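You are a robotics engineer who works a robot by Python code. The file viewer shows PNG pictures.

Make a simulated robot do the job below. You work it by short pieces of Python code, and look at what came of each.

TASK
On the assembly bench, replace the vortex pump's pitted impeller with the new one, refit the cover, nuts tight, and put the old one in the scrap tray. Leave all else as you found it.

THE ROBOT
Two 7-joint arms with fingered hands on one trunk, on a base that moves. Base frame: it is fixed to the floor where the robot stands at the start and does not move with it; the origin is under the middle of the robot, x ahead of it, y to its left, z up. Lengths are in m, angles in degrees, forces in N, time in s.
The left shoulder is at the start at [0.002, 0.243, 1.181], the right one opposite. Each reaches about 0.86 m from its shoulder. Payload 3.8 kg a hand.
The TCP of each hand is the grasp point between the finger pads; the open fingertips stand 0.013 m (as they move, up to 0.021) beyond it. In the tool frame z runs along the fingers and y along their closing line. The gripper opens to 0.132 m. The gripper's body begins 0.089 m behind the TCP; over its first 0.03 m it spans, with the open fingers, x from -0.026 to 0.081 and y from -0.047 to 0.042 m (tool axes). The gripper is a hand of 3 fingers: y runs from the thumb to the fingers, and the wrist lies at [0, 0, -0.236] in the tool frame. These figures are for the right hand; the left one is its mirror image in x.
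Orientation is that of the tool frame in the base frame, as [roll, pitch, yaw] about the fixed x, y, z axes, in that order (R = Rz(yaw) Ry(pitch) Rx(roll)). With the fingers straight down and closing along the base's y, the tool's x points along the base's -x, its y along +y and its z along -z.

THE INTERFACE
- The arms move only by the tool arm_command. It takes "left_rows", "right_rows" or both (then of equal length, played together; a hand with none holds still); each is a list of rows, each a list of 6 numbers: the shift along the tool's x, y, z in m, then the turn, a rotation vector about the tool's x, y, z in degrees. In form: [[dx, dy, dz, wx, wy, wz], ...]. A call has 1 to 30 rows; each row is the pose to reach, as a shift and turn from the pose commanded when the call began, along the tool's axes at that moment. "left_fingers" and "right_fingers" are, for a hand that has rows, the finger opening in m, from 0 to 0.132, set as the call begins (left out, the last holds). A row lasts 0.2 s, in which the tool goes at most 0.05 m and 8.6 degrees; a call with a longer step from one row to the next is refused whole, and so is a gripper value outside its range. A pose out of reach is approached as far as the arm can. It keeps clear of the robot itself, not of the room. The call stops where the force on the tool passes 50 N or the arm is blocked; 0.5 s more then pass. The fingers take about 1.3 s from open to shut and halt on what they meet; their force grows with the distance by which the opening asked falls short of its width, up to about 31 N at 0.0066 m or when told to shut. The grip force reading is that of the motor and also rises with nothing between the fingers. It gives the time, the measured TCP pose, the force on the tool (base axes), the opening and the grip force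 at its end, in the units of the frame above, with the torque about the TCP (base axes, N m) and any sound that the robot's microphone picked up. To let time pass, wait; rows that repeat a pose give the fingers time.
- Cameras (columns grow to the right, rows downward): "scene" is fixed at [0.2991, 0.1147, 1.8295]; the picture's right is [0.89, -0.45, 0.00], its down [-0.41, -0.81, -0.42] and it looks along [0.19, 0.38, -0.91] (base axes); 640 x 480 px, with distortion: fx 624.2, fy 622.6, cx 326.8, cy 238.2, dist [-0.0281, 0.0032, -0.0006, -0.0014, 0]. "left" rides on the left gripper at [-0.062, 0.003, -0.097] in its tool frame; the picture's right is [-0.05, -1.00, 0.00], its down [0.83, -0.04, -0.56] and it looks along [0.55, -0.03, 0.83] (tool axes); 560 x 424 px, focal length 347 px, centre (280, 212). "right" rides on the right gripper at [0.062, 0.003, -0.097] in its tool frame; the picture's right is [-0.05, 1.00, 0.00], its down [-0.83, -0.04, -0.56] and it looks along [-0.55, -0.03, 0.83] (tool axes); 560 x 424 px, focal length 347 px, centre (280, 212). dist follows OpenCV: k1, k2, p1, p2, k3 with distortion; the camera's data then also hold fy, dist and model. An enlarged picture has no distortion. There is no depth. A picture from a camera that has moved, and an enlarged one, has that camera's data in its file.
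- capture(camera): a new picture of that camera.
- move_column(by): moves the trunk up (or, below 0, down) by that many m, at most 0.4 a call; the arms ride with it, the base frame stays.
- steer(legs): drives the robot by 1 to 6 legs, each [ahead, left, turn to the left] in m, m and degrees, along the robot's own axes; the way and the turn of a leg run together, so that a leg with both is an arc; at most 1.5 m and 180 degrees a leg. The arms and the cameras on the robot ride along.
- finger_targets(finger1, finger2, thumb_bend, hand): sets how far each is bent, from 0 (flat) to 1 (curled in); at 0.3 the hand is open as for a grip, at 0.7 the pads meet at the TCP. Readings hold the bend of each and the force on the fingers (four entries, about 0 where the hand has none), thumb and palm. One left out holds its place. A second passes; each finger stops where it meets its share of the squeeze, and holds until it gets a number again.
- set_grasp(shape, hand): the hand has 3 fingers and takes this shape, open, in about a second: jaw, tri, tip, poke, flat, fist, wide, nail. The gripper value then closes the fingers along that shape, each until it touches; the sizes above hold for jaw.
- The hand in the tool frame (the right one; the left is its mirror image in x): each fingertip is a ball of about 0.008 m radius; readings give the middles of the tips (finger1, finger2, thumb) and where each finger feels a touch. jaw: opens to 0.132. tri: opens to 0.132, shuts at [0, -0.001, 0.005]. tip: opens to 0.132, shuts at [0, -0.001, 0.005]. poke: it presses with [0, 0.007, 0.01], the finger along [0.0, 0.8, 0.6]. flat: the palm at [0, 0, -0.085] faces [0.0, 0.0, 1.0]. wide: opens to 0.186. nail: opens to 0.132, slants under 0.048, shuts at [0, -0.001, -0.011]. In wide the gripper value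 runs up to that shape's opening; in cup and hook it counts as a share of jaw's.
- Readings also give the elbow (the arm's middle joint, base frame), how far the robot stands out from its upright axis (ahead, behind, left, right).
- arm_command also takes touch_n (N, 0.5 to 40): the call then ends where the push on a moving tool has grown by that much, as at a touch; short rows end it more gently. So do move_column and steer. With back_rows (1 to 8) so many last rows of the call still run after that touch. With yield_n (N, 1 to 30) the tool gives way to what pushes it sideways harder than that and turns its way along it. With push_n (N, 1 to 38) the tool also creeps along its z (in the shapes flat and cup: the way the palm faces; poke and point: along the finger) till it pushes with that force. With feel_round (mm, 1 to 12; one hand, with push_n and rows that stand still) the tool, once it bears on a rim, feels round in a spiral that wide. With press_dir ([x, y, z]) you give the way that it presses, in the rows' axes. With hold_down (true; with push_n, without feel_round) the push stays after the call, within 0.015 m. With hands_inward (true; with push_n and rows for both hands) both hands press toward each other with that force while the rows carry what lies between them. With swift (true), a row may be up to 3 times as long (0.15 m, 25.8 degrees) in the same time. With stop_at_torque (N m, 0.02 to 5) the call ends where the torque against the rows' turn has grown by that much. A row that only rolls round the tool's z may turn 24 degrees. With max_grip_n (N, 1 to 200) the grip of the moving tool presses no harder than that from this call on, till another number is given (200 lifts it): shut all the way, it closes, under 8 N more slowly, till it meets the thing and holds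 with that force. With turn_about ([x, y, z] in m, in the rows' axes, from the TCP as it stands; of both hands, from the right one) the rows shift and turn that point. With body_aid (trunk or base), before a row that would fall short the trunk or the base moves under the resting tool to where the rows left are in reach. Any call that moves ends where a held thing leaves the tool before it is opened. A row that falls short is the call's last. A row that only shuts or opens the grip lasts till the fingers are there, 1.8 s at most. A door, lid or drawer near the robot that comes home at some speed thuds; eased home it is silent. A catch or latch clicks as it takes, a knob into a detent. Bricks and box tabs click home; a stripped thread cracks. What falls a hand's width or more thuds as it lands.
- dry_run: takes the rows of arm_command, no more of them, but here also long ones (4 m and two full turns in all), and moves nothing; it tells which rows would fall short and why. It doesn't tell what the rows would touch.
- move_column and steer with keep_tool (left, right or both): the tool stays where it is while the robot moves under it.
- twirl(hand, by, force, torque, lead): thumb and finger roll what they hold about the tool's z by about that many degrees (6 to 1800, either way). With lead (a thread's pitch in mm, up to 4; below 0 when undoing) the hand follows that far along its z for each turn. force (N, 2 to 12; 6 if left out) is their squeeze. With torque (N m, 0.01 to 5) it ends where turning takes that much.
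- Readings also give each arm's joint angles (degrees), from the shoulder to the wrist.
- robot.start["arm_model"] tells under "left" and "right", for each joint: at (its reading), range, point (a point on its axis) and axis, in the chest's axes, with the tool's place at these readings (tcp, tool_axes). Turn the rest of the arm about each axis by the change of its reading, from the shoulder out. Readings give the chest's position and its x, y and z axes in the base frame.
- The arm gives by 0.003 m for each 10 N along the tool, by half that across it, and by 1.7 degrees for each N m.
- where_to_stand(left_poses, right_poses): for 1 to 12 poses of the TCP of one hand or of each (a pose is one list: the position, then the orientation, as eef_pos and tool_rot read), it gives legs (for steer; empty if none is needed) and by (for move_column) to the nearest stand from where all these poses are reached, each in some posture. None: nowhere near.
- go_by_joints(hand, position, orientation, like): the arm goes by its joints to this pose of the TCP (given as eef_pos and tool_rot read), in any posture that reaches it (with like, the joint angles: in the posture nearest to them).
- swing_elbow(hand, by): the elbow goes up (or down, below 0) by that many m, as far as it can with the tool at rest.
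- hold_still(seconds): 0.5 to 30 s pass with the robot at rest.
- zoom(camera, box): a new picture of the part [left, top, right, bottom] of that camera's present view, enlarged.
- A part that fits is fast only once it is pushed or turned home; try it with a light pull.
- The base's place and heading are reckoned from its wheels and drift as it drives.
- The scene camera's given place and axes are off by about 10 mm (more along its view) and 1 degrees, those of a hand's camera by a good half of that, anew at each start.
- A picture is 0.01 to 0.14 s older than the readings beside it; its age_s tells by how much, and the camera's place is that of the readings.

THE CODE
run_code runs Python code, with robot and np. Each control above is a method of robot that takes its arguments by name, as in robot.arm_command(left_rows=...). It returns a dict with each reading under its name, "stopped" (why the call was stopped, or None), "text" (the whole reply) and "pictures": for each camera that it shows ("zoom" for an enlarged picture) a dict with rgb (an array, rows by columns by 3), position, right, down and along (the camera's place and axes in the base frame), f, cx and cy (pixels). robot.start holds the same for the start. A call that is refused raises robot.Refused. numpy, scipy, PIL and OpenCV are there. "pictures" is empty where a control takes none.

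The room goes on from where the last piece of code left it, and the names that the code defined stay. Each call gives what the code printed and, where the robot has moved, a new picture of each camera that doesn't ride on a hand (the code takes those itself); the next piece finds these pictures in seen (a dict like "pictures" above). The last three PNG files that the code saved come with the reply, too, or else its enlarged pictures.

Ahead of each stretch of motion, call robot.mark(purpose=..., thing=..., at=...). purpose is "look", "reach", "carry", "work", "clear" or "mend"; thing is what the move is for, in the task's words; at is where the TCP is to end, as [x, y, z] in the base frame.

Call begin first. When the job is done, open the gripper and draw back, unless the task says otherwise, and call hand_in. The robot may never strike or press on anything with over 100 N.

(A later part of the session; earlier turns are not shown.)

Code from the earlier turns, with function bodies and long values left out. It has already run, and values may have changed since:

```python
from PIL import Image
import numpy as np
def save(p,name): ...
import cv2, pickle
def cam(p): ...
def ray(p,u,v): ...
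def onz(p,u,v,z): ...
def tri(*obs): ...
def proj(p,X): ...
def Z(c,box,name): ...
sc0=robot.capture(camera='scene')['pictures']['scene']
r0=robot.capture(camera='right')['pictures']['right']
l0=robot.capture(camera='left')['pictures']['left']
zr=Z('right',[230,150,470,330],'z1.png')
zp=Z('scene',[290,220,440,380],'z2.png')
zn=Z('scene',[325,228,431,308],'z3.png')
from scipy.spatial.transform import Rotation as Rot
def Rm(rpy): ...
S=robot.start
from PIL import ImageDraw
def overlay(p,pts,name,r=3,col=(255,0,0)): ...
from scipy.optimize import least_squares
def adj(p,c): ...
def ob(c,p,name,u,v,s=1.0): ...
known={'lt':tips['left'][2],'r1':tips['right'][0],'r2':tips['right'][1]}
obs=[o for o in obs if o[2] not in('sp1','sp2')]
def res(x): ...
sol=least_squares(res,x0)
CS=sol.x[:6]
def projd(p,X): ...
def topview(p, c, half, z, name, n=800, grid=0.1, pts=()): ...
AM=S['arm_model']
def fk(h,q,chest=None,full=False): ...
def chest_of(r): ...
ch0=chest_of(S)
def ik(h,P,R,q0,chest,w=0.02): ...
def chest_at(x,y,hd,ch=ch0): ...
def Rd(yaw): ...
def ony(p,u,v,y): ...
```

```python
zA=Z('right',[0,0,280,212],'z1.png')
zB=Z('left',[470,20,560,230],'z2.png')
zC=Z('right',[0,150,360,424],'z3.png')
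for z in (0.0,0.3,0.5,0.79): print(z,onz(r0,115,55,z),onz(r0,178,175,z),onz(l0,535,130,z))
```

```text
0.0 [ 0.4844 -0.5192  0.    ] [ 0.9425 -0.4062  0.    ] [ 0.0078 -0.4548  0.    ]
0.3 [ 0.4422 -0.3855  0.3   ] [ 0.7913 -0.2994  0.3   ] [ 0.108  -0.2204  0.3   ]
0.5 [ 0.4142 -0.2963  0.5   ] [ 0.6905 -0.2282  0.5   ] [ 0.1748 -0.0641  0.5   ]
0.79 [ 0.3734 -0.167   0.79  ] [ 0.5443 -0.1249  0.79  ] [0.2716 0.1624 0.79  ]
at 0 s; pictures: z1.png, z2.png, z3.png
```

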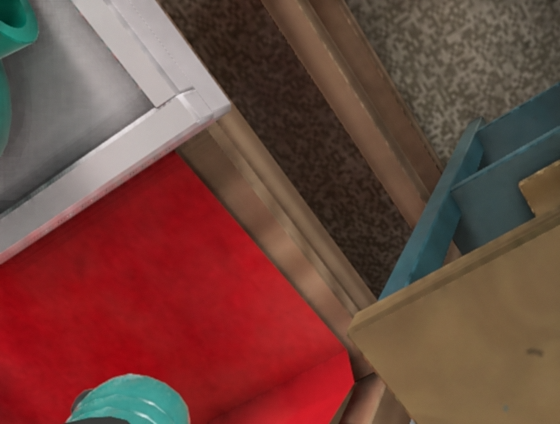

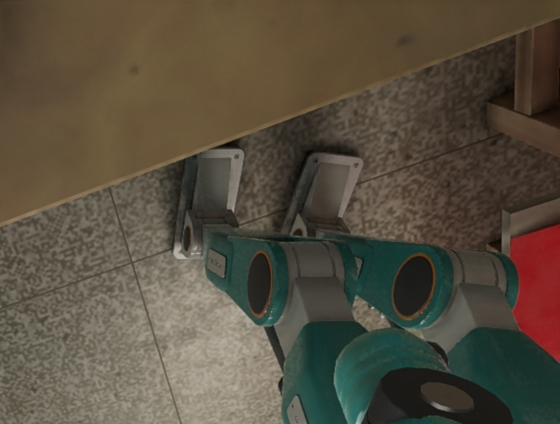

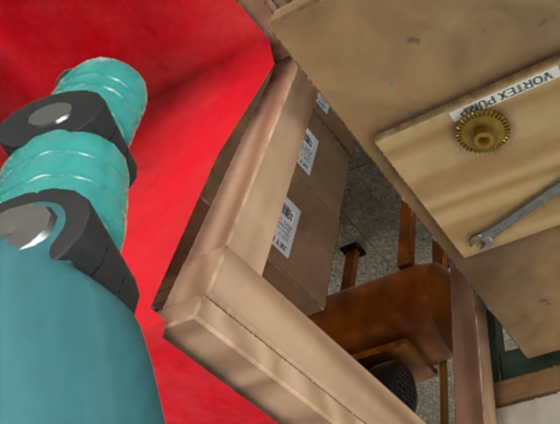

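```python
c24,s24=np.cos(np.radians(24)),np.sin(np.radians(24))
def uv(u,v): return np.array([u*c24-v*s24,u*s24+v*c24])
nuts={'A':np.array([0.4715,0.3856,0.98]),'B':np.array([0.5501,0.3935,0.98]),'C':np.array([0.5179,0.3217,0.98])}
def hd(a): return np.array([np.cos(np.radians(a)),np.sin(np.radians(a)),0])
qR=[70,37,-64,57,75,-81,-120]; qL=[60,45,60,70,-70,85,-80]
def test(u,v,h):
    ch=chest_at(*uv(u,v),h); out=[]
    q,e=ik('right',np.array([0.797,0.119,0.80]),Rd(-46),[70,37,-64,57,75,-81,-165],ch); out.append(('wr',q[3].round(),q[6].round(),round(e)))
    for n,a in(('A',-130),('B',-65),('C',-90)):
        q,e=ik('right',nuts[n]+0.09*hd(a),Rd(a),qR,ch); out.append((n,q[3].round(),q[6].round(),round(e)))
    for n,P in(('imp',[0.664,0.076,0.815]),('pump',[0.513,0.367,1.0]),('tray',[0.39,0.6,0.82])):
        q,e=ik('left',np.array(P),Rd(180+h),qL,ch); out.append((n,q[3].round(),q[6].round(),round(e)))
    print((u,v,h),' '.join('%s j4=%d j7=%d e=%d|'%o for o in out))
for u in (0.2,0.22):
  for v in (0,-0.05,-0.1):
    for h in (24,15,5): test(u,v,h)
```

```text
(0.2, 0, 24) wr j4=56 j7=-168 e=0| A j4=97 j7=-14 e=0| B j4=77 j7=-108 e=0| C j4=107 j7=-65 e=0| imp j4=24 j7=-36 e=0| pump j4=108 j7=-18 e=0| tray j4=103 j7=-68 e=0|
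(0.2, 0, 15) wr j4=44 j7=-172 e=13| A j4=90 j7=-21 e=0| B j4=65 j7=-117 e=0| C j4=99 j7=-72 e=0| imp j4=48 j7=-37 e=0| pump j4=117 j7=-21 e=0| tray j4=110 j7=-73 e=0|
(0.2, 0, 5) wr j4=40 j7=-172 e=41| A j4=83 j7=-29 e=0| B j4=50 j7=-127 e=0| C j4=90 j7=-80 e=0| imp j4=64 j7=-39 e=0| pump j4=125 j7=-25 e=0| tray j4=116 j7=-83 e=0|
(0.2, -0.05, 24) wr j4=54 j7=-164 e=0| A j4=86 j7=-17 e=0| B j4=67 j7=-110 e=0| C j4=99 j7=-64 e=0| imp j4=51 j7=-33 e=0| pump j4=110 j7=-23 e=0| tray j4=97 j7=-75 e=0|
(0.2, -0.05, 15) wr j4=37 j7=-172 e=7| A j4=78 j7=-24 e=0| B j4=53 j7=-119 e=0| C j4=91 j7=-71 e=0| imp j4=64 j7=-35 e=0| pump j4=119 j7=-27 e=0| tray j4=104 j7=-81 e=0|
(0.2, -0.05, 5) wr j4=34 j7=-172 e=37| A j4=71 j7=-32 e=0| B j4=33 j7=-132 e=0| C j4=82 j7=-80 e=0| imp j4=77 j7=-37 e=0| pump j4=127 j7=-32 e=0| tray j4=110 j7=-92 e=0|
(0.2, -0.1, 24) wr j4=50 j7=-162 e=0| A j4=72 j7=-21 e=0| B j4=53 j7=-113 e=0| C j4=90 j7=-65 e=0| imp j4=65 j7=-32 e=0| pump j4=111 j7=-30 e=0| tray j4=91 j7=-83 e=0|
(0.2, -0.1, 15) wr j4=29 j7=-172 e=6| A j4=64 j7=-29 e=0| B j4=34 j7=-125 e=0| C j4=81 j7=-72 e=0| imp j4=76 j7=-34 e=0| pump j4=119 j7=-34 e=0| tray j4=97 j7=-89 e=0|
(0.2, -0.1, 5) wr j4=27 j7=-172 e=36| A j4=55 j7=-36 e=0| B j4=18 j7=-137 e=14| C j4=72 j7=-81 e=0| imp j4=88 j7=-37 e=0| pump j4=127 j7=-40 e=0| tray j4=103 j7=-100 e=0|
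(0.22, 0, 24) wr j4=65 j7=-164 e=0| A j4=100 j7=-10 e=0| B j4=82 j7=-104 e=0| C j4=111 j7=-61 e=0| imp j4=37 j7=-32 e=0| pump j4=113 j7=-14 e=0| tray j4=107 j7=-66 e=0|
(0.22, 0, 15) wr j4=48 j7=-172 e=0| A j4=94 j7=-17 e=0| B j4=72 j7=-112 e=0| C j4=103 j7=-68 e=0| imp j4=54 j7=-33 e=0| pump j4=121 j7=-17 e=0| tray j4=113 j7=-72 e=0|
(0.22, 0, 5) wr j4=42 j7=-172 e=28| A j4=87 j7=-25 e=0| B j4=59 j7=-122 e=0| C j4=95 j7=-76 e=0| imp j4=69 j7=-36 e=0| pump j4=129 j7=-21 e=0| tray j4=119 j7=-83 e=0|
(0.22, -0.05, 24) wr j4=63 j7=-159 e=0| A j4=89 j7=-13 e=0| B j4=73 j7=-105 e=0| C j4=103 j7=-60 e=0| imp j4=58 j7=-29 e=0| pump j4=115 j7=-20 e=0| tray j4=102 j7=-74 e=0|
(0.22, -0.05, 15) wr j4=45 j7=-169 e=0| A j4=82 j7=-20 e=0| B j4=61 j7=-114 e=0| C j4=95 j7=-68 e=0| imp j4=70 j7=-31 e=0| pump j4=123 j7=-23 e=0| tray j4=108 j7=-80 e=0|
(0.22, -0.05, 5) wr j4=36 j7=-172 e=22| A j4=75 j7=-28 e=0| B j4=46 j7=-124 e=0| C j4=87 j7=-76 e=0| imp j4=82 j7=-34 e=0| pump j4=131 j7=-28 e=0| tray j4=114 j7=-92 e=0|
(0.22, -0.1, 24) wr j4=59 j7=-156 e=0| A j4=75 j7=-18 e=0| B j4=60 j7=-108 e=0| C j4=94 j7=-61 e=0| imp j4=71 j7=-28 e=0| pump j4=116 j7=-26 e=0| tray j4=95 j7=-82 e=0|
(0.22, -0.1, 15) wr j4=40 j7=-167 e=0| A j4=68 j7=-25 e=0| B j4=45 j7=-118 e=0| C j4=86 j7=-68 e=0| imp j4=81 j7=-31 e=0| pump j4=124 j7=-31 e=0| tray j4=101 j7=-89 e=0|
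(0.22, -0.1, 5) wr j4=29 j7=-172 e=21| A j4=61 j7=-32 e=0| B j4=21 j7=-134 e=2| C j4=78 j7=-76 e=0| imp j4=92 j7=-34 e=0| pump j4=131 j7=-37 e=0| tray j4=106 j7=-101 e=0|
at 0 s; pictures: none, as the robot has not moved
```

```python
ST={}
def upd(r):
    ST.update({k:v for k,v in r.items() if k not in('pictures','text')}); return r
upd(S)
def show(r,h=None):
    hs=[h] if h else ['left','right']
    print('stopped:',r['stopped'],'t',r.get('time'))
    for h in hs:
        print(h,{k[len(h)+1:]:v for k,v in r.items() if k.startswith(h+'_') and k[len(h)+1:] in('eef_pos','tool_rot','wrist_force','ft_torque','grip_width','grasp_force','joint angles','finger forces','fingertips')})
robot.mark(purpose='reach',thing='wrench',at=[0.543,0.225,1.165])
r=upd(robot.steer(legs=[[0.231,-0.013,24.7]])); print(r['text'])
r1=robot.capture(camera='right')['pictures']['right']; save(r1,'r.png')
l1=robot.capture(camera='left')['pictures']['left']; save(l1,'l.png')
```

```text
time: 2.3
left_eef_pos: [0.3505, 0.6217, 1.1157]
left_tool_rot: [-180.0, 0.0, -156.4]
left_wrist_force: [0.7, 0.2, -0.1]
left_ft_torque: [0.01, -0.02, 0.0]
left_grip_width: 0.1319
left_grasp_force: 0.0
left_shape: jaw
left_bend: [0.3, 0.3, 0.3]
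left_finger forces: [0.1, 0.0, 0.1, 0.0, 0.1, 0.1]
left_fingertips: [[-0.0118, 0.0746, 0.0048], [0.0119, 0.0743, 0.0049], [-0.0002, -0.0747, 0.0032]]
left_joint angles: [-0.1, 121.8, 8.9, 95.9, -58.6, 87.5, -80.3]
left_elbow: [0.0686, 0.5264, 1.3507]
right_eef_pos: [0.5478, 0.215, 1.1654]
right_tool_rot: [179.8, 0.1, -156.6]
right_wrist_force: [0.2, 0.6, -0.3]
right_ft_torque: [0.03, -0.03, -0.01]
right_grip_width: 0.1321
right_grasp_force: 0.0
right_shape: jaw
right_bend: [0.3, 0.3, 0.3]
right_finger forces: [0.0, 0.1, 0.0, 0.0, 0.0, 0.0]
right_fingertips: [[0.0129, 0.0744, 0.0046], [-0.0117, 0.0742, 0.0055], [-0.0007, -0.0755, 0.0032]]
right_joint angles: [112.1, 30.9, -60.0, 89.5, 108.4, -105.4, -2.5]
right_elbow: [0.6234, -0.0595, 1.3113]
trunk travel left (down, up): [-0.482, 0.0]
robot x, y, heading: [0.2226, 0.0297, 23.1]
stands out: [0.437, 0.28, 0.585, 0.317]
chest position: [0.2063, 0.0258, 1.1834]
chest axes: [[0.9108, 0.395, -0.1203], [-0.3979, 0.9174, 0.0], [0.1104, 0.0478, 0.9927]]
at 2 s; pictures: scene, r.png, l.png
```

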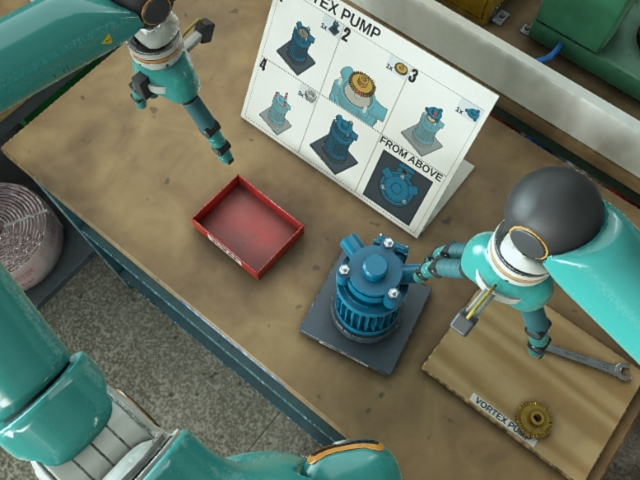

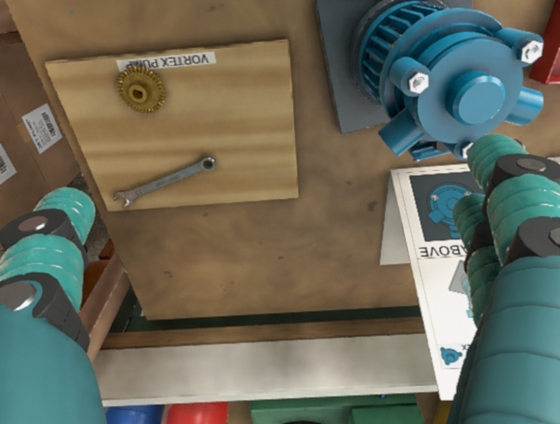

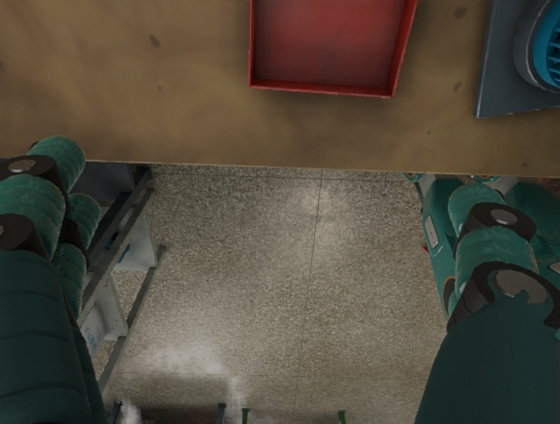

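```python
r1a=Z('right',[30,20,310,232],'z1.png')
r1b=Z('right',[380,10,560,170],'z2.png')
l1a=Z('left',[230,0,560,200],'z3.png')
```

```text
at 2 s; pictures: z1.png, z2.png, z3.png
```

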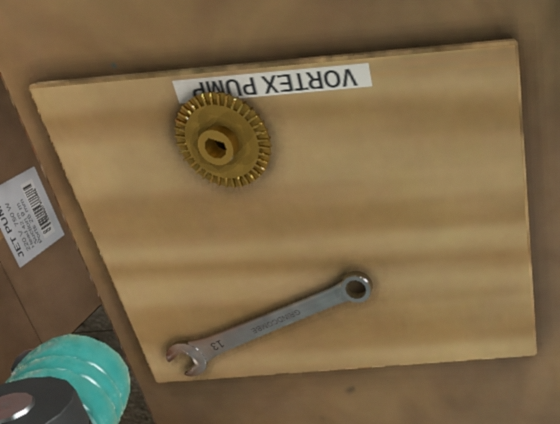

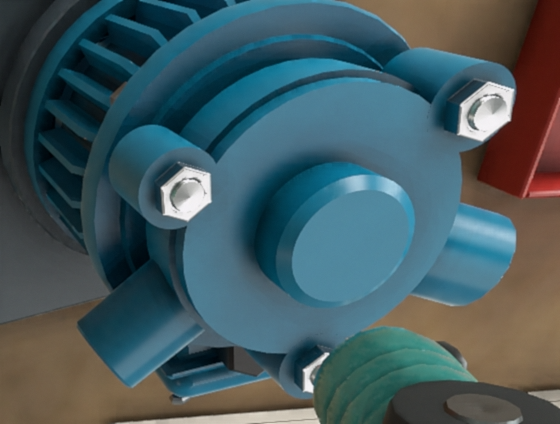

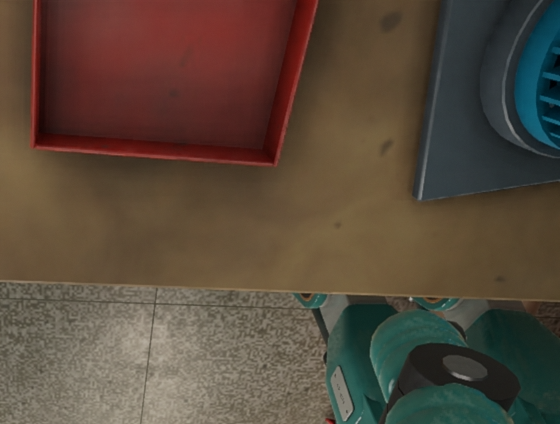

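```python
sc1=robot.capture(camera='scene')['pictures']['scene']
OBS=[]   # (cam, pic, name, uv, sigma, old)
for c,p,n,uvv,s in obs:
    if n in known: continue
    OBS.append((c,p,n,uvv,s,c!='s'))
def O(c,p,n,u,v,s=1.5): OBS.append((c,cam(p),n,np.array([u,v],float),s,False))
O('r',r1a,'board far-left',536,355); O('r',r1a,'board near-left',516,42); O('r',r1a,'board near-right',30,86); O('r',r1a,'board far-right',157,383)
O('r',r1a,'ring',357,289); O('r',r1a,'imp hub',215,147); O('r',r1a,'label left top',372,86)
OBS.append(('r',cam(zr),'board near-right',np.array([28,216.]),2,True)); OBS.append(('r',cam(zr),'board far-right',np.array([164,390.]),2,True))
O('r',r1b,'nA',487,111,2); O('r',r1b,'nC',187,193,2); O('s',zn,'nA',117,249,2); O('s',zn,'nC',411,391,2)
O('r',r1b,'boss',352,247,3); O('s',zn,'boss',307,224,3)
O('l',l1a,'t1',34,146,2); O('l',l1a,'t2',276,163,2); O('l',l1a,'cl',419,198,2)
O('r',r1,'cfr',341,133,1); O('s',zp,'cfr',518,205,3)
EXTRA=[]
def extra0(P):
    z=lambda n:P[n][2]
    return [(z('board far-left')-z('board near-left'))/.0005,(z('board near-right')-z('board near-left'))/.0005,(z('board far-right')-z('board near-left'))/.0005,(z('label left top')-z('board near-left'))/.0005,(z('t1')-z('t2'))/.001,(z('cl')-z('cr'))/.001,(z('cl')-z('cfr'))/.001,(z('nA')-z('nC'))/.0003]
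EXTRA.append(extra0)
PTS={}
CAL={}
def bundle(verbose=True):
    names=sorted({o[2] for o in OBS})
    def unpack(x): return {'s':x[0:6],'l':x[6:12],'r':x[12:18],'o':x[18:21]},{n:x[21+3*i:24+3*i] for i,n in enumerate(names)}
    def errs(x):
        C,P=unpack(x); r=[]
        Ro=Rot.from_euler('z',C['o'][2]).as_matrix(); to=np.array([C['o'][0],C['o'][1],0])
        cache={}
        for c,p,n,uvv,s,old in OBS:
            k=id(p); 
            X=Ro@P[n]+to if old else P[n]
            r.append((proj(adj(p,C[c]),X)-uvv)/s)
        return r
    def res(x):
        C,P=unpack(x)
        r=[C['s']/np.array([.012,.012,.015,.02,.02,.02]),C['l']/np.array([.004,.004,.006,.008,.008,.008]),C['r']/np.array([.004,.004,.006,.008,.008,.008]),C['o']/np.array([.008,.008,.015])]
        r+=errs(x)
        for f in EXTRA: r.append(f(P))
        return np.concatenate(r)
    x0=np.concatenate([CAL.get('s',np.zeros(6)),CAL.get('l',np.zeros(6)),CAL.get('r',np.zeros(6)),CAL.get('o',np.zeros(3))]+[PTS.get(n,[0.6,0.3,0.8]) for n in names])
    s=least_squares(res,x0,x_scale=0.01); C,P=unpack(s.x); CAL.update(C); PTS.update(P)
    sd=np.sqrt(np.diag(np.linalg.inv(s.jac.T@s.jac)))
    print('cost',s.cost,'n',len(s.fun)-len(s.x)); print(C)
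    if verbose:
        for i,n in enumerate(names): print(n,P[n],sd[21+3*i:24+3*i])
    for o,e in zip(OBS,errs(s.x)):
        if np.abs(e).max()>2: print('  big',o[0],o[2],e*o[4])
bundle()
```

```text
cost 8.187023369219913 n 41
{'s': array([ 0.0034,  0.0078,  0.0044, -0.0186,  0.0052, -0.0045]), 'l': array([-0.0003, -0.0003, -0.0039,  0.0015,  0.0004, -0.0062]), 'r': array([ 0.0002, -0.0011, -0.0001, -0.008 ,  0.0065,  0.0096]), 'o': array([0.0007, 0.0013, 0.0029])}
board far-left [0.7433 0.3232 0.8056] [0.0061 0.0041 0.0081]
board far-right [0.8685 0.0516 0.8056] [0.0086 0.0062 0.0081]
board near-left [0.5434 0.2307 0.8056] [0.0042 0.004  0.0081]
board near-right [ 0.6686 -0.0398  0.8057] [0.006  0.007  0.0081]
boss [0.5081 0.357  1.0174] [0.0036 0.0041 0.007 ]
cfr [0.6277 0.3418 0.8029] [0.0048 0.0038 0.0073]
cl [0.3932 0.3779 0.8029] [0.0038 0.0037 0.0072]
cr [0.4922 0.2433 0.803 ] [0.0041 0.004  0.0072]
imp hub [0.6595 0.0768 0.8257] [0.0055 0.0054 0.0083]
label left top [0.5973 0.1564 0.8057] [0.0048 0.0045 0.0081]
nA [0.4682 0.3752 1.0054] [0.0034 0.004  0.0066]
nC [0.5126 0.3135 1.0054] [0.0036 0.0037 0.0066]
ring [0.7316 0.181  0.8126] [0.0064 0.0046 0.009 ]
t1 [0.3098 0.6375 0.8304] [0.0042 0.0046 0.007 ]
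t2 [0.3696 0.4943 0.8305] [0.0038 0.0037 0.007 ]
at 2 s; pictures: none, as the robot has not moved
```

```python
from scipy.spatial.transform import Slerp
def pose(h): return np.array(ST[h+'_eef_pos'],float),Rm(ST[h+'_tool_rot'])
def rel(h,P,R,base=None):
    p0,R0=base or pose(h)
    return list(map(float,np.concatenate([R0.T@(np.array(P)-p0),np.degrees(Rot.from_matrix(R0.T@R).as_rotvec())])))
def pathposes(h,wps,R=None,step=0.04,ang=7.5,blend=0.05,rspan=(0,1),n=None,ease=True):
    p0,R0=pose(h); R=R0 if R is None else R
    W=[p0]+[np.array(w,float) for w in wps]; pts=[W[0]]
    for i in range(1,len(W)-1):
        a,b,c=W[i-1],W[i],W[i+1]; la,lc=np.linalg.norm(a-b),np.linalg.norm(c-b)
        da=min(blend,la*0.5); dc=min(blend,lc*0.5); A=b+(a-b)/la*da; C=b+(c-b)/lc*dc
        for t in np.linspace(0,1,12): pts.append((1-t)**2*A+2*t*(1-t)*b+t*t*C)
    pts.append(W[-1]); pts=np.array(pts); L=np.concatenate([[0],np.cumsum(np.linalg.norm(np.diff(pts,axis=0),axis=1))])+np.arange(len(pts))*1e-9
    rv=Rot.from_matrix(R@R0.T).as_rotvec(); A=np.degrees(np.linalg.norm(rv))
    m=max(L[-1]/step,A/ang/(rspan[1]-rspan[0]),1)
    if n is None: n=int(np.ceil(m))+(2 if ease and m>1.5 else 0)
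    w=np.ones(n)
    if ease and n>=4: w[0]=0.45; w[-1]=0.25; w[-2]=0.65
    s=np.cumsum(w)/w.sum(); out=[]
    for t in s:
        P=np.array([np.interp(t*L[-1],L,pts[:,k]) for k in range(3)])
        f=np.clip((t-rspan[0])/(rspan[1]-rspan[0]),0,1)
        out.append((P,Rot.from_rotvec(rv*f).as_matrix()@R0))
    return out
def rows_of(h,ps): return [rel(h,P,R) for P,R in ps]
def go(h,wps,R=None,fingers=None,dry=False,hold=0,quiet=False,pk={},**kw):
    rows=rows_of(h,pathposes(h,wps,R,**pk)); rows+= [rows[-1]]*hold
    a={h+'_rows':rows}
    if dry: print(len(rows),robot.dry_run(**a)['text']); return
    if fingers is not None: a[h+'_fingers']=fingers
    r=upd(robot.arm_command(**a,**kw))
    if not quiet: show(r,h)
    return r
def cap(c,name=None):
    p=robot.capture(camera=c)['pictures'][c]
    if name: save(p,name)
    return p
zw=Z('right',[100,140,230,225],'z1.png')
topview(adj(zw,CAL['r']),(0.79,0.125),0.1,0.811,'z2.png',grid=0.02)
go('right',[[0.74,0.14,1.03],[0.794,0.116,0.90]],Rd(-46),dry=True)
```

```text
17 every row is in reach
right fingertips at the last pose, as now bent (base frame): [[0.749, 0.056, 0.895], [0.732, 0.073, 0.894], [0.848, 0.168, 0.895]]
at 2 s; pictures: scene, z1.png, z2.png
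```

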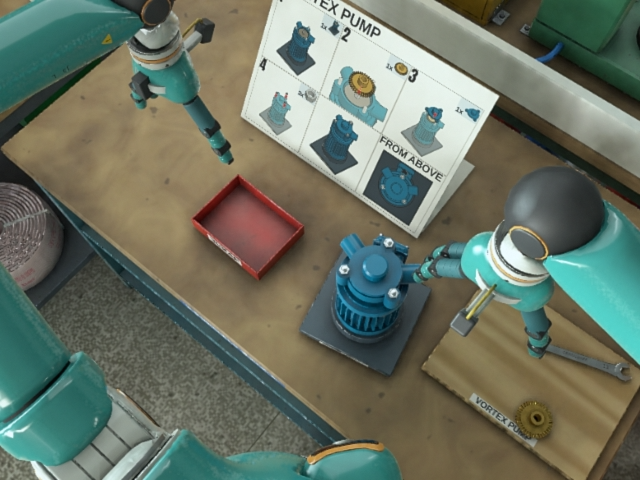

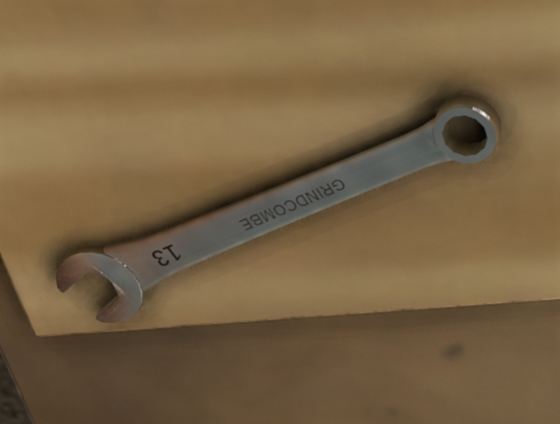

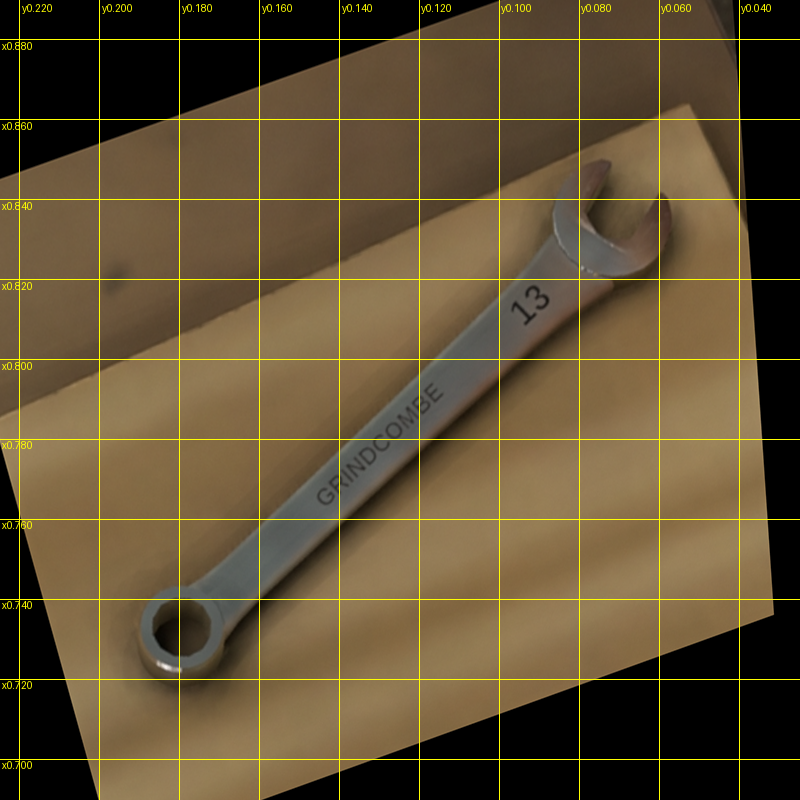

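```python
robot.mark(purpose='reach',thing='wrench',at=[0.789,0.116,0.81])
r=upd(robot.set_grasp(shape='nail',hand='right')); show(r,'right')
r=go('right',[[0.74,0.14,1.02],[0.789,0.116,0.885]],Rd(-48),fingers=0.028)
r2=cap('right','r.png')
print(r['text'])
```

```text
stopped: None t 3.2
right {'eef_pos': [0.5492, 0.2155, 1.1646], 'tool_rot': [179.8, 0.0, -156.6], 'wrist_force': [0.9, -0.4, 0.3], 'ft_torque': [-0.01, -0.01, 0.03], 'grip_width': 0.1321, 'grasp_force': 0.1, 'finger forces': [0.1, 0.1, 0.1, 0.0, 0.0, 0.1], 'fingertips': [[0.0129, 0.0744, 0.0046], [-0.0117, 0.0742, 0.0055], [-0.0007, -0.0755, 0.0032]], 'joint angles': [112.1, 30.9, -60.0, 89.5, 108.4, -105.4, -2.5]}
stopped: None t 7.0
right {'eef_pos': [0.7859, 0.1165, 0.8849], 'tool_rot': [-179.9, 0.0, -47.9], 'wrist_force': [-0.2, 0.3, -0.8], 'ft_torque': [-0.01, -0.01, 0.0], 'grip_width': 0.0293, 'grasp_force': 0.1, 'finger forces': [0.0, 0.0, 0.0, 0.1, 0.1, 0.0], 'fingertips': [[0.0116, 0.0227, -0.0113], [-0.0121, 0.0222, -0.0105], [0.0004, -0.0233, -0.012]], 'joint angles': [82.6, 40.6, -73.6, 71.3, 85.9, -83.2, -151.3]}
time: 7.0
left_eef_pos: [0.3502, 0.6219, 1.1153]
left_tool_rot: [-180.0, 0.0, -156.4]
left_wrist_force: [0.1, -0.1, 0.0]
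left_ft_torque: [0.01, -0.06, 0.03]
left_grip_width: 0.1319
left_grasp_force: 0.0
left_shape: jaw
left_bend: [0.3, 0.3, 0.3]
left_finger forces: [0.1, 0.0, 0.0, 0.0, 0.1, 0.0]
left_fingertips: [[-0.0118, 0.0746, 0.0048], [0.0119, 0.0743, 0.0049], [-0.0002, -0.0747, 0.0032]]
left_joint angles: [0.2, 121.6, 8.8, 95.9, -58.7, 87.6, -80.2]
left_elbow: [0.0671, 0.5246, 1.3475]
right_eef_pos: [0.7859, 0.1165, 0.8849]
right_tool_rot: [-179.9, 0.0, -47.9]
right_wrist_force: [-0.2, 0.3, -0.8]
right_ft_torque: [-0.01, -0.01, 0.0]
right_grip_width: 0.0293
right_grasp_force: 0.1
right_shape: nail
right_bend: [0.66, 0.66, 0.51]
right_finger forces: [0.0, 0.0, 0.0, 0.1, 0.1, 0.0]
right_fingertips: [[0.0116, 0.0227, -0.0113], [-0.0121, 0.0222, -0.0105], [0.0004, -0.0233, -0.012]]
right_joint angles: [82.6, 40.6, -73.6, 71.3, 85.9, -83.2, -151.3]
right_elbow: [0.6619, -0.1498, 1.1565]
right joints allow a turn about the tool's z of: [320.0, -20.0]
trunk travel left (down, up): [-0.482, 0.0]
robot x, y, heading: [0.2227, 0.0298, 23.2]
stands out: [0.623, 0.28, 0.586, 0.413]
chest position: [0.208, 0.0263, 1.1836]
chest axes: [[0.9105, 0.395, -0.1221], [-0.398, 0.9174, -0.0001], [0.112, 0.0487, 0.9925]]
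at 7 s; pictures: scene, r.png
```

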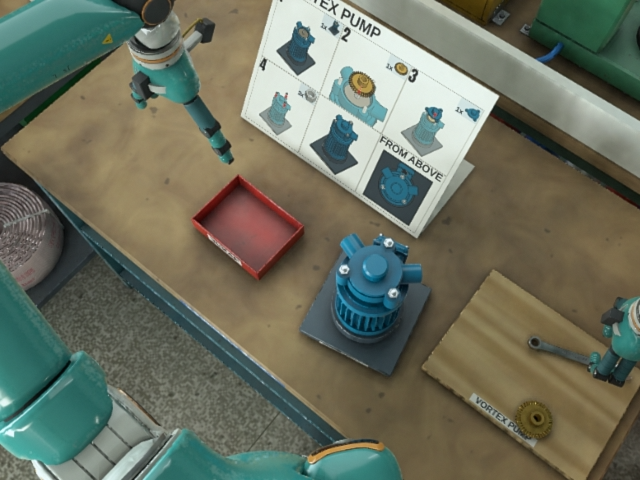

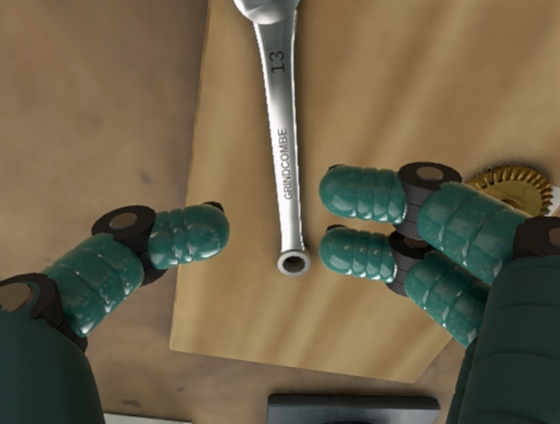

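```python
r2a=Z('right',[160,140,400,322],'z1.png')
pR,RR=pose('right'); tp=[pR+RR@np.array(t) for t in ST['right_fingertips']]
overlay(adj(r2a,CAL['r']),tp,'z1.png'); print([proj(adj(r2a,CAL['r']),t) for t in tp])
r2b=Z('right',[247,227,341,298],'z2.png')
r2c=Z('right',[150,180,560,424],'z3.png')
```

```text
[array([469.3396, 119.5849]), array([451.8627, 263.6962]), array([107.6783, 216.8241])]
at 7 s; pictures: z1.png, z2.png, z3.png
```

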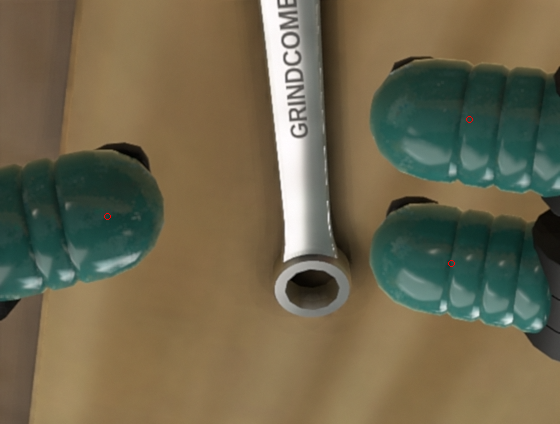

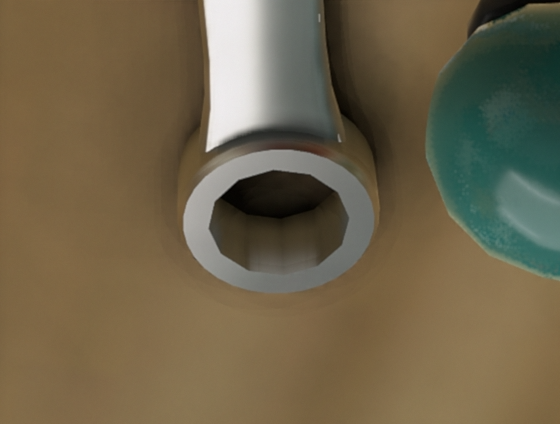

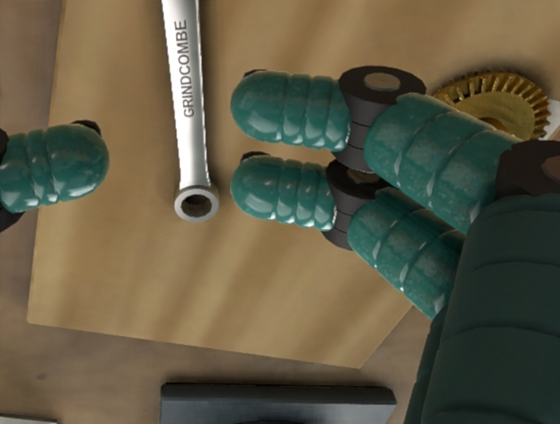

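```python
O('r',r2b,'ring',279,221,3); O('r',r2c,'board far-left',28,321,1.5); O('r',r2c,'board near-left',360,368,1.5)
O('r',zw,'ring',467,133,2)
zs6=Z('scene',[520,325,600,385],'z3.png')
bundle()
topview(adj(r2,CAL['r']),(0.79,0.125),0.1,PTS['board near-left'][2]+0.006,'z2.png',grid=0.02,pts=[pR]+tp);
topview(adj(r2b,CAL['r']),PTS['ring'],0.02,PTS['ring'][2],'z1.png',grid=0.005);
```

```text
cost 9.695200833968562 n 49
{'s': array([ 0.002 ,  0.0088,  0.0048, -0.0202,  0.0059, -0.0018]), 'l': array([ 0.0005,  0.001 , -0.0026, -0.001 ,  0.0009, -0.0048]), 'r': array([-0.    , -0.0032, -0.0028, -0.007 ,  0.004 ,  0.0109]), 'o': array([-0.0002,  0.002 ,  0.0027])}
board far-left [0.7397 0.3198 0.8073] [0.0012 0.0012 0.0048]
board far-right [0.8643 0.0489 0.8074] [0.0025 0.0018 0.0048]
board near-left [0.5402 0.2285 0.8074] [0.0019 0.0013 0.0047]
board near-right [ 0.6647 -0.0419  0.8075] [0.0023 0.0016 0.0048]
boss [0.5052 0.3544 1.0195] [0.002  0.0029 0.0062]
cfr [0.6247 0.3392 0.804 ] [0.0024 0.0018 0.0051]
cl [0.3911 0.376  0.804 ] [0.0027 0.0027 0.005 ]
cr [0.4894 0.2412 0.8042] [0.0025 0.0019 0.0051]
imp hub [0.6555 0.0746 0.8278] [0.0023 0.0012 0.0058]
label left top [0.5938 0.1542 0.8075] [0.0018 0.0012 0.0048]
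nA [0.4657 0.3726 1.0075] [0.002  0.0028 0.0056]
nC [0.5096 0.3111 1.0075] [0.0018 0.0022 0.0056]
ring [0.7262 0.178  0.8168] [0.0012 0.0009 0.0048]
t1 [0.3083 0.6351 0.8311] [0.0034 0.0037 0.0054]
t2 [0.3677 0.4921 0.8312] [0.0028 0.0029 0.0054]
at 7 s; pictures: z3.png, z2.png, z1.png
```

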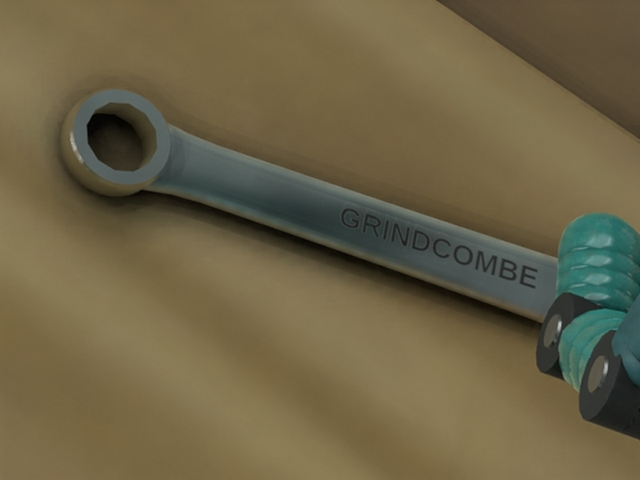

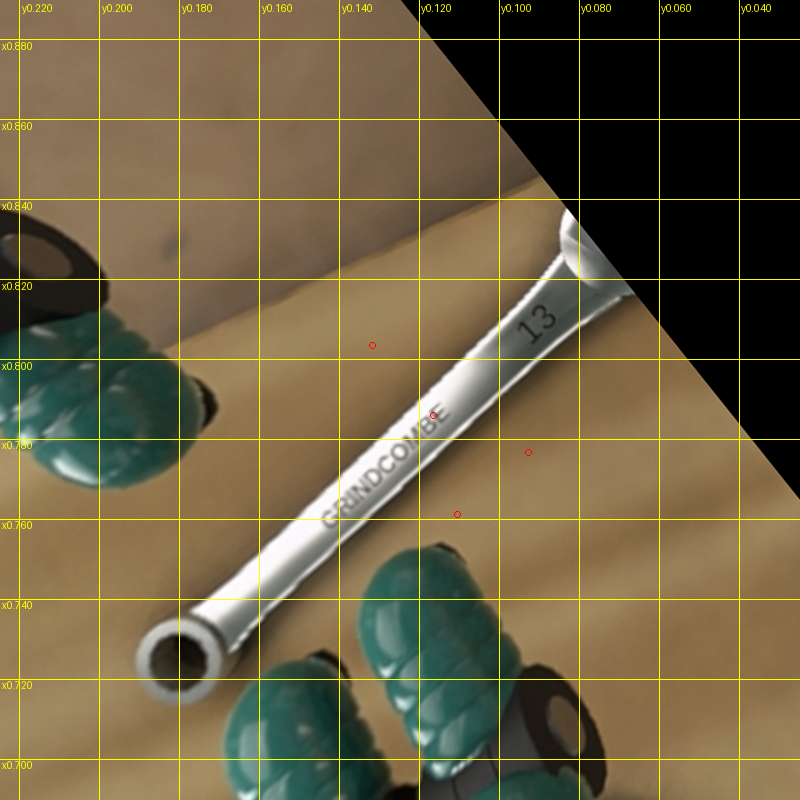

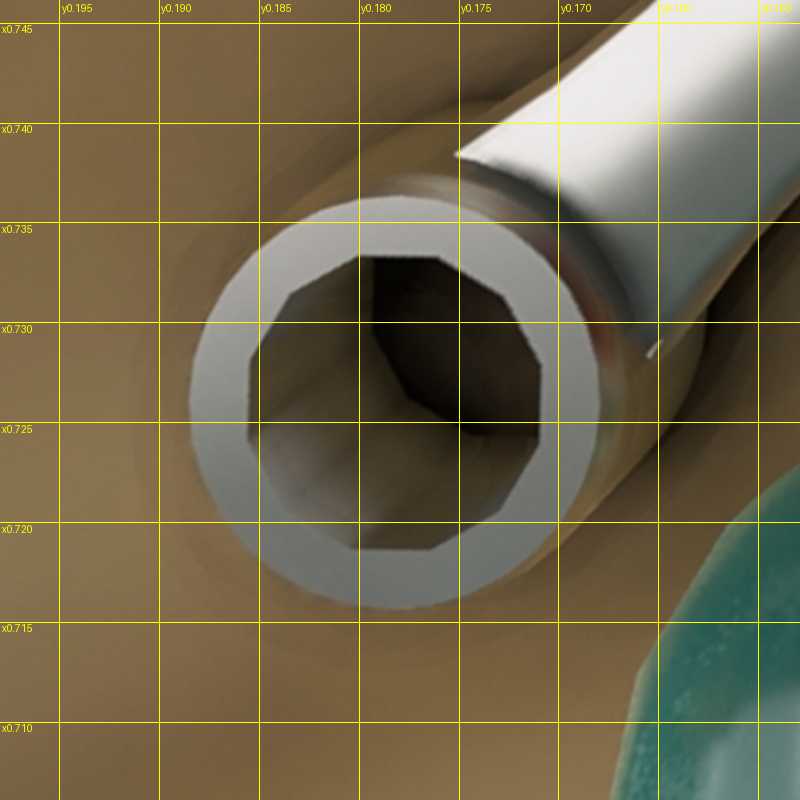

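```python
r=go('right',[[0.7846,0.116,0.822]],Rd(-47),fingers=0.025)
p,R=pose('right')
r=go('right',[[0.7846,0.116,0.797]],Rd(-47),touch_n=2.5,pk=dict(step=0.003,ease=False))
print(r['text'][:300])
r3=Z('right',[160,120,400,400],'z1.png')
```

```text
stopped: None t 8.1
right {'eef_pos': [0.7877, 0.116, 0.8216], 'tool_rot': [179.8, 0.1, -47.1], 'wrist_force': [-0.4, -0.5, -0.3], 'ft_torque': [0.03, -0.01, -0.01], 'grip_width': 0.0252, 'grasp_force': 0.0, 'finger forces': [0.0, 0.1, 0.0, 0.0, 0.1, 0.0], 'fingertips': [[0.0117, 0.0209, -0.0105], [-0.0123, 0.021, -0.0109], [-0.0004, -0.022, -0.012]], 'joint angles': [77.7, 36.8, -75.0, 66.5, 82.4, -78.1, -154.1]}
stopped: stopped in row 7 (right hand): the force on the tool changed by as much as was asked; the commanded pose now lies on the row's line, as far along as the tool got t 10.1
right {'eef_pos': [0.7849, 0.1167, 0.8101], 'tool_rot': [179.9, 0.1, -47.1], 'wrist_force': [0.8, 0.3, 2.1], 'ft_torque': [-0.04, 0.05, 0.0], 'grip_width': 0.0248, 'grasp_force': 0.0, 'finger forces': [0.5, 0.6, 0.0, 0.0, 0.4, 0.1], 'fingertips': [[0.0119, 0.0199, -0.0115], [-0.0121, 0.0198, -0.0103], [-0.0004, -0.022, -0.012]], 'joint angles': [76.6, 36.1, -75.2, 65.8, 81.6, -77.1, -154.3]}
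time: 10.1
left_eef_pos: [0.3501, 0.6219, 1.1152]
left_tool_rot: [-180.0, 0.0, -156.4]
left_wrist_force: [0.7, 0.0, -1.0]
left_ft_torque: [0.04, -0.02, 0.0]
left_grip_width: 0.1319
left_grasp_force: 0.0
left_shape: jaw
left_bend: [0.3, 0.3, 0.3]
left_finger forces: [0.1, 0.0, 0.1, 0.0, 0.0, 0.0]
lef
at 10 s; pictures: scene, z1.png
```

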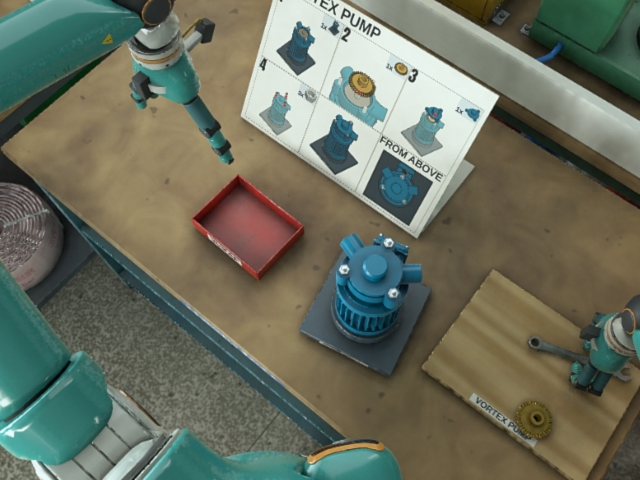

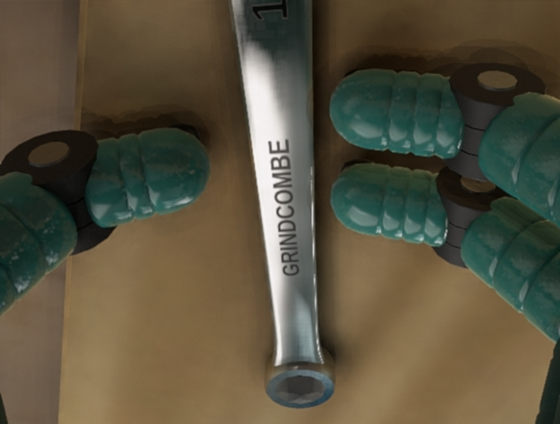

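```python
Z6=[0,0,0,0,0,0]
r=upd(robot.arm_command(right_rows=[Z6]*5,right_fingers=0.0,max_grip_n=5,push_n=3)); show(r,'right')
r3=Z('right',[160,120,400,400],'z1.png')
print([l for l in r['text'].split('\n') if not l.startswith('left')])
```

```text
stopped: None t 11.6
right {'eef_pos': [0.7839, 0.1155, 0.8085], 'tool_rot': [179.9, 0.0, -47.2], 'wrist_force': [-0.4, -0.8, 4.4], 'ft_torque': [0.03, 0.03, -0.01], 'grip_width': 0.0088, 'grasp_force': 5.3, 'finger forces': [3.3, 3.2, 0.1, 0.0, 4.2, 0.1], 'fingertips': [[0.0122, 0.0108, -0.0108], [-0.0124, 0.0112, -0.01], [-0.0002, -0.0158, -0.0122]], 'joint angles': [76.5, 36.2, -75.2, 66.0, 81.5, -77.0, -154.2]}
['time: 11.6', 'right_eef_pos: [0.7839, 0.1155, 0.8085]', 'right_tool_rot: [179.9, 0.0, -47.2]', 'right_wrist_force: [-0.4, -0.8, 4.4]', 'right_mean force: [-0.62, -0.71, 2.56]', 'right_ft_torque: [0.03, 0.03, -0.01]', 'right_grip_width: 0.0088', 'right_grasp_force: 5.3', 'right_shape: nail', 'right_bend: [0.73, 0.73, 0.56]', 'right_finger forces: [3.3, 3.2, 0.1, 0.0, 4.2, 0.1]', 'right_fingertips: [[0.0122, 0.0108, -0.0108], [-0.0124, 0.0112, -0.01], [-0.0002, -0.0158, -0.0122]]', 'right_touch: [[0.0121, 0.006, -0.007], [-0.0118, 0.0057, -0.0069], [-0.0001, -0.0082, -0.0086]]', 'right_joint angles: [76.5, 36.2, -75.2, 66.0, 81.5, -77.0, -154.2]', 'right_elbow: [0.6535, -0.1418, 1.117]', "right joints allow a turn about the tool's z of: [330.0, -10.0]", 'trunk travel left (down, up): [-0.481, 0.0]', 'robot x, y, heading: [0.2227, 0.0298, 23.2]', 'stands out: [0.616, 0.28, 0.586, 0.402]', 'chest position: [0.2076, 0.026, 1.1836]', 'chest axes: [[0.9106, 0.395, -0.1216], [-0.398, 0.9174, 0.0], [0.1115, 0.0484, 0.9926]]']
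at 12 s; pictures: scene, z1.png
```

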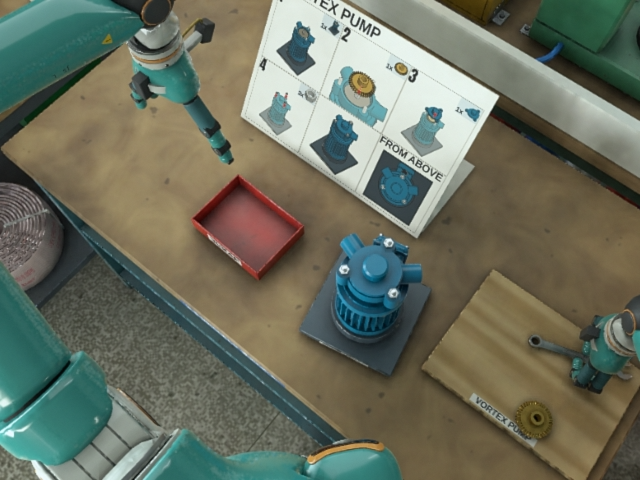

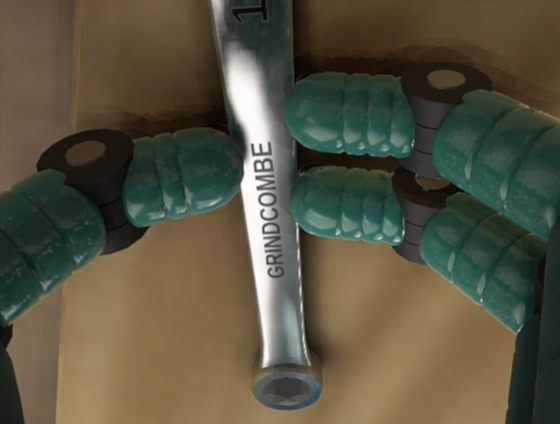

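```python
robot.mark(purpose='carry',thing='wrench',at=[0.784,0.1155,0.85])
rows=[Z6,Z6,Z6]+[[0,0,-d,0,0,0] for d in(0.004,0.012,0.02,0.03,0.042)]
r=upd(robot.arm_command(right_rows=rows,right_fingers=0.0,max_grip_n=200)); show(r,'right'); print(r.get('right_touch'))
r4=Z('right',[160,120,400,400],'z1.png')
s4=Z('scene',[520,290,640,400],'z2.png')
```

```text
stopped: None t 13.7
right {'eef_pos': [0.7834, 0.116, 0.8496], 'tool_rot': [179.9, 0.0, -47.1], 'wrist_force': [-0.1, 0.5, -0.8], 'ft_torque': [0.01, -0.05, 0.0], 'grip_width': 0.0062, 'grasp_force': 13.3, 'finger forces': [4.3, 4.3, 0.1, 0.0, 10.2, 0.0], 'fingertips': [[0.012, 0.0104, -0.0108], [-0.0121, 0.0108, -0.0099], [0.0002, -0.0137, -0.0127]], 'joint angles': [79.2, 38.8, -73.4, 69.9, 83.0, -81.0, -152.6]}
[[0.014, 0.0052, -0.0043], [-0.0115, 0.0043, -0.0047], [0.0003, -0.0071, -0.0053]]
at 14 s; pictures: scene, z1.png, z2.png
```

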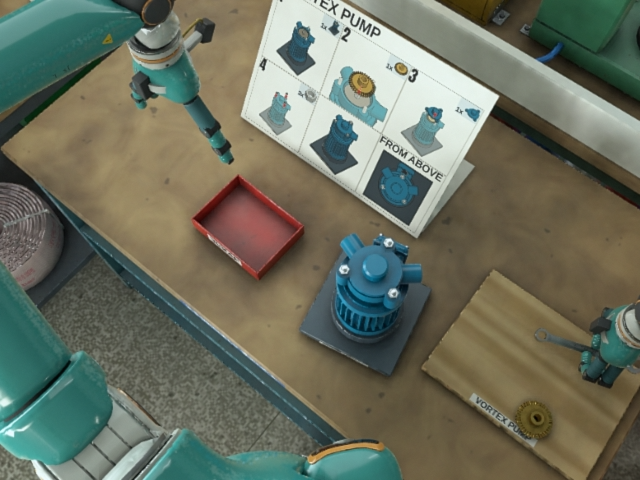

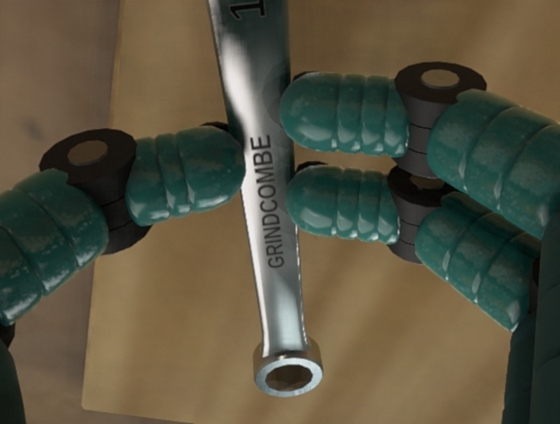

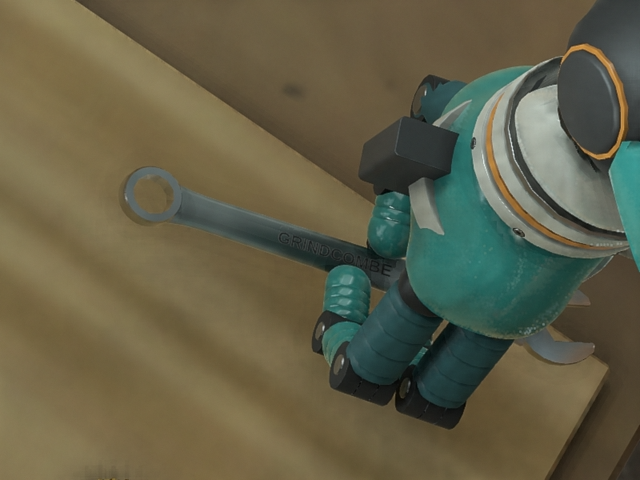

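```python
c=robot.capture(camera='right'); print(c.keys(), c['text'])
def mount(p,P,R):
    M=np.array([p['right'],p['down'],p['along']]).T
    return R.T@(p['position']-P),R.T@M
print(mount(c['pictures']['right'],*pose('right')))
print(mount(r2,pR,RR))
print(mount(r0,np.array(S['right_eef_pos']),Rm(S['right_tool_rot'])))
print(mount(r1,np.array([0.5478, 0.215, 1.1654]),Rm([179.8, 0.1, -156.6])))
print(mount(l0,np.array(S['left_eef_pos']),Rm(S['left_tool_rot'])))
r4b=Z('right',[234,332,328,403],'z1.png')
```

```text
dict_keys(['stopped', 'text', 'taken', 'pictures']) taken
(array([ 0.0624,  0.0022, -0.0966]), array([[-0.0511, -0.8309, -0.5541],
       [ 0.9987, -0.0427, -0.028 ],
       [-0.0005, -0.5548,  0.8321]]))
(array([ 0.0623,  0.0013, -0.0958]), array([[-0.0533, -0.83  , -0.5552],
       [ 0.9986, -0.0462, -0.027 ],
       [-0.0031, -0.5559,  0.8312]]))
(array([ 0.0617,  0.0048, -0.0958]), array([[-0.0539, -0.832 , -0.5523],
       [ 0.9986, -0.0445, -0.0304],
       [ 0.0006, -0.5532,  0.8331]]))
(array([ 0.0618,  0.0059, -0.0971]), array([[-0.0531, -0.8301, -0.5551],
       [ 0.9986, -0.0418, -0.0329],
       [ 0.0042, -0.5561,  0.8311]]))
(array([-0.0635,  0.003 , -0.0976]), array([[-0.052 ,  0.8298,  0.5557],
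       [-0.9986, -0.0435, -0.0286],
       [ 0.0004, -0.5565,  0.8309]]))
at 14 s; pictures: z1.png
```

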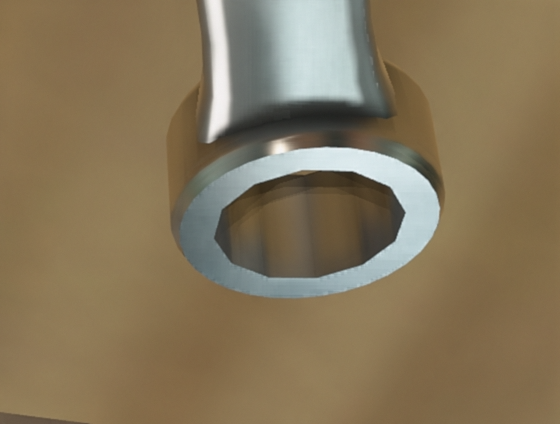

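```python
MNT={'right':(np.array([0.062,0.003,-0.097]),None),'left':(np.array([-0.062,0.003,-0.097]),None)}
def orth(M):
    U,_,V=np.linalg.svd(M); return U@V
Mr=orth(mount(c['pictures']['right'],*pose('right'))[1]+mount(r2,pR,RR)[1]+mount(r0,np.array(S['right_eef_pos']),Rm(S['right_tool_rot']))[1]+mount(r1,np.array([0.5478, 0.215, 1.1654]),Rm([179.8, 0.1, -156.6]))[1])
print(Mr)
Ml=orth(np.diag([-1,1,1])@Mr@np.diag([-1,1,1])); print(Ml)
MNT={'right':(np.array([0.062,0.003,-0.097]),Mr),'left':(np.array([-0.062,0.003,-0.097]),Ml)}
def intool(p,h):
    q=dict(p); q['position']=MNT[h][0]; q['right'],q['down'],q['along']=MNT[h][1].T
    return adj(q,CAL[h[0]])
def crop(p,box,k,name,grid=20):
    im=Image.fromarray(p['rgb']).crop(box).resize(((box[2]-box[0])*k,(box[3]-box[1])*k),Image.BICUBIC); d=ImageDraw.Draw(im)
    if grid:
        for x in range((box[0]//grid+1)*grid,box[2],grid): d.line([(x-box[0])*k,0,(x-box[0])*k,8],fill=(255,255,0)); d.text(((x-box[0])*k,9),str(x),fill=(255,255,0))
        for y in range((box[1]//grid+1)*grid,box[3],grid): d.line([0,(y-box[1])*k,8,(y-box[1])*k],fill=(255,255,0)); d.text((9,(y-box[1])*k),str(y),fill=(255,255,0))
    im.save(name)
crop(r4b,(150,120,470,320),3,'z1.png')
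```

```text
[[-0.0529 -0.8307 -0.5542]
 [ 0.9986 -0.0438 -0.0296]
 [ 0.0003 -0.555   0.8319]]
[[-0.0529  0.8307  0.5542]
 [-0.9986 -0.0438 -0.0296]
 [-0.0003 -0.555   0.8319]]
at 14 s; pictures: z1.png
```

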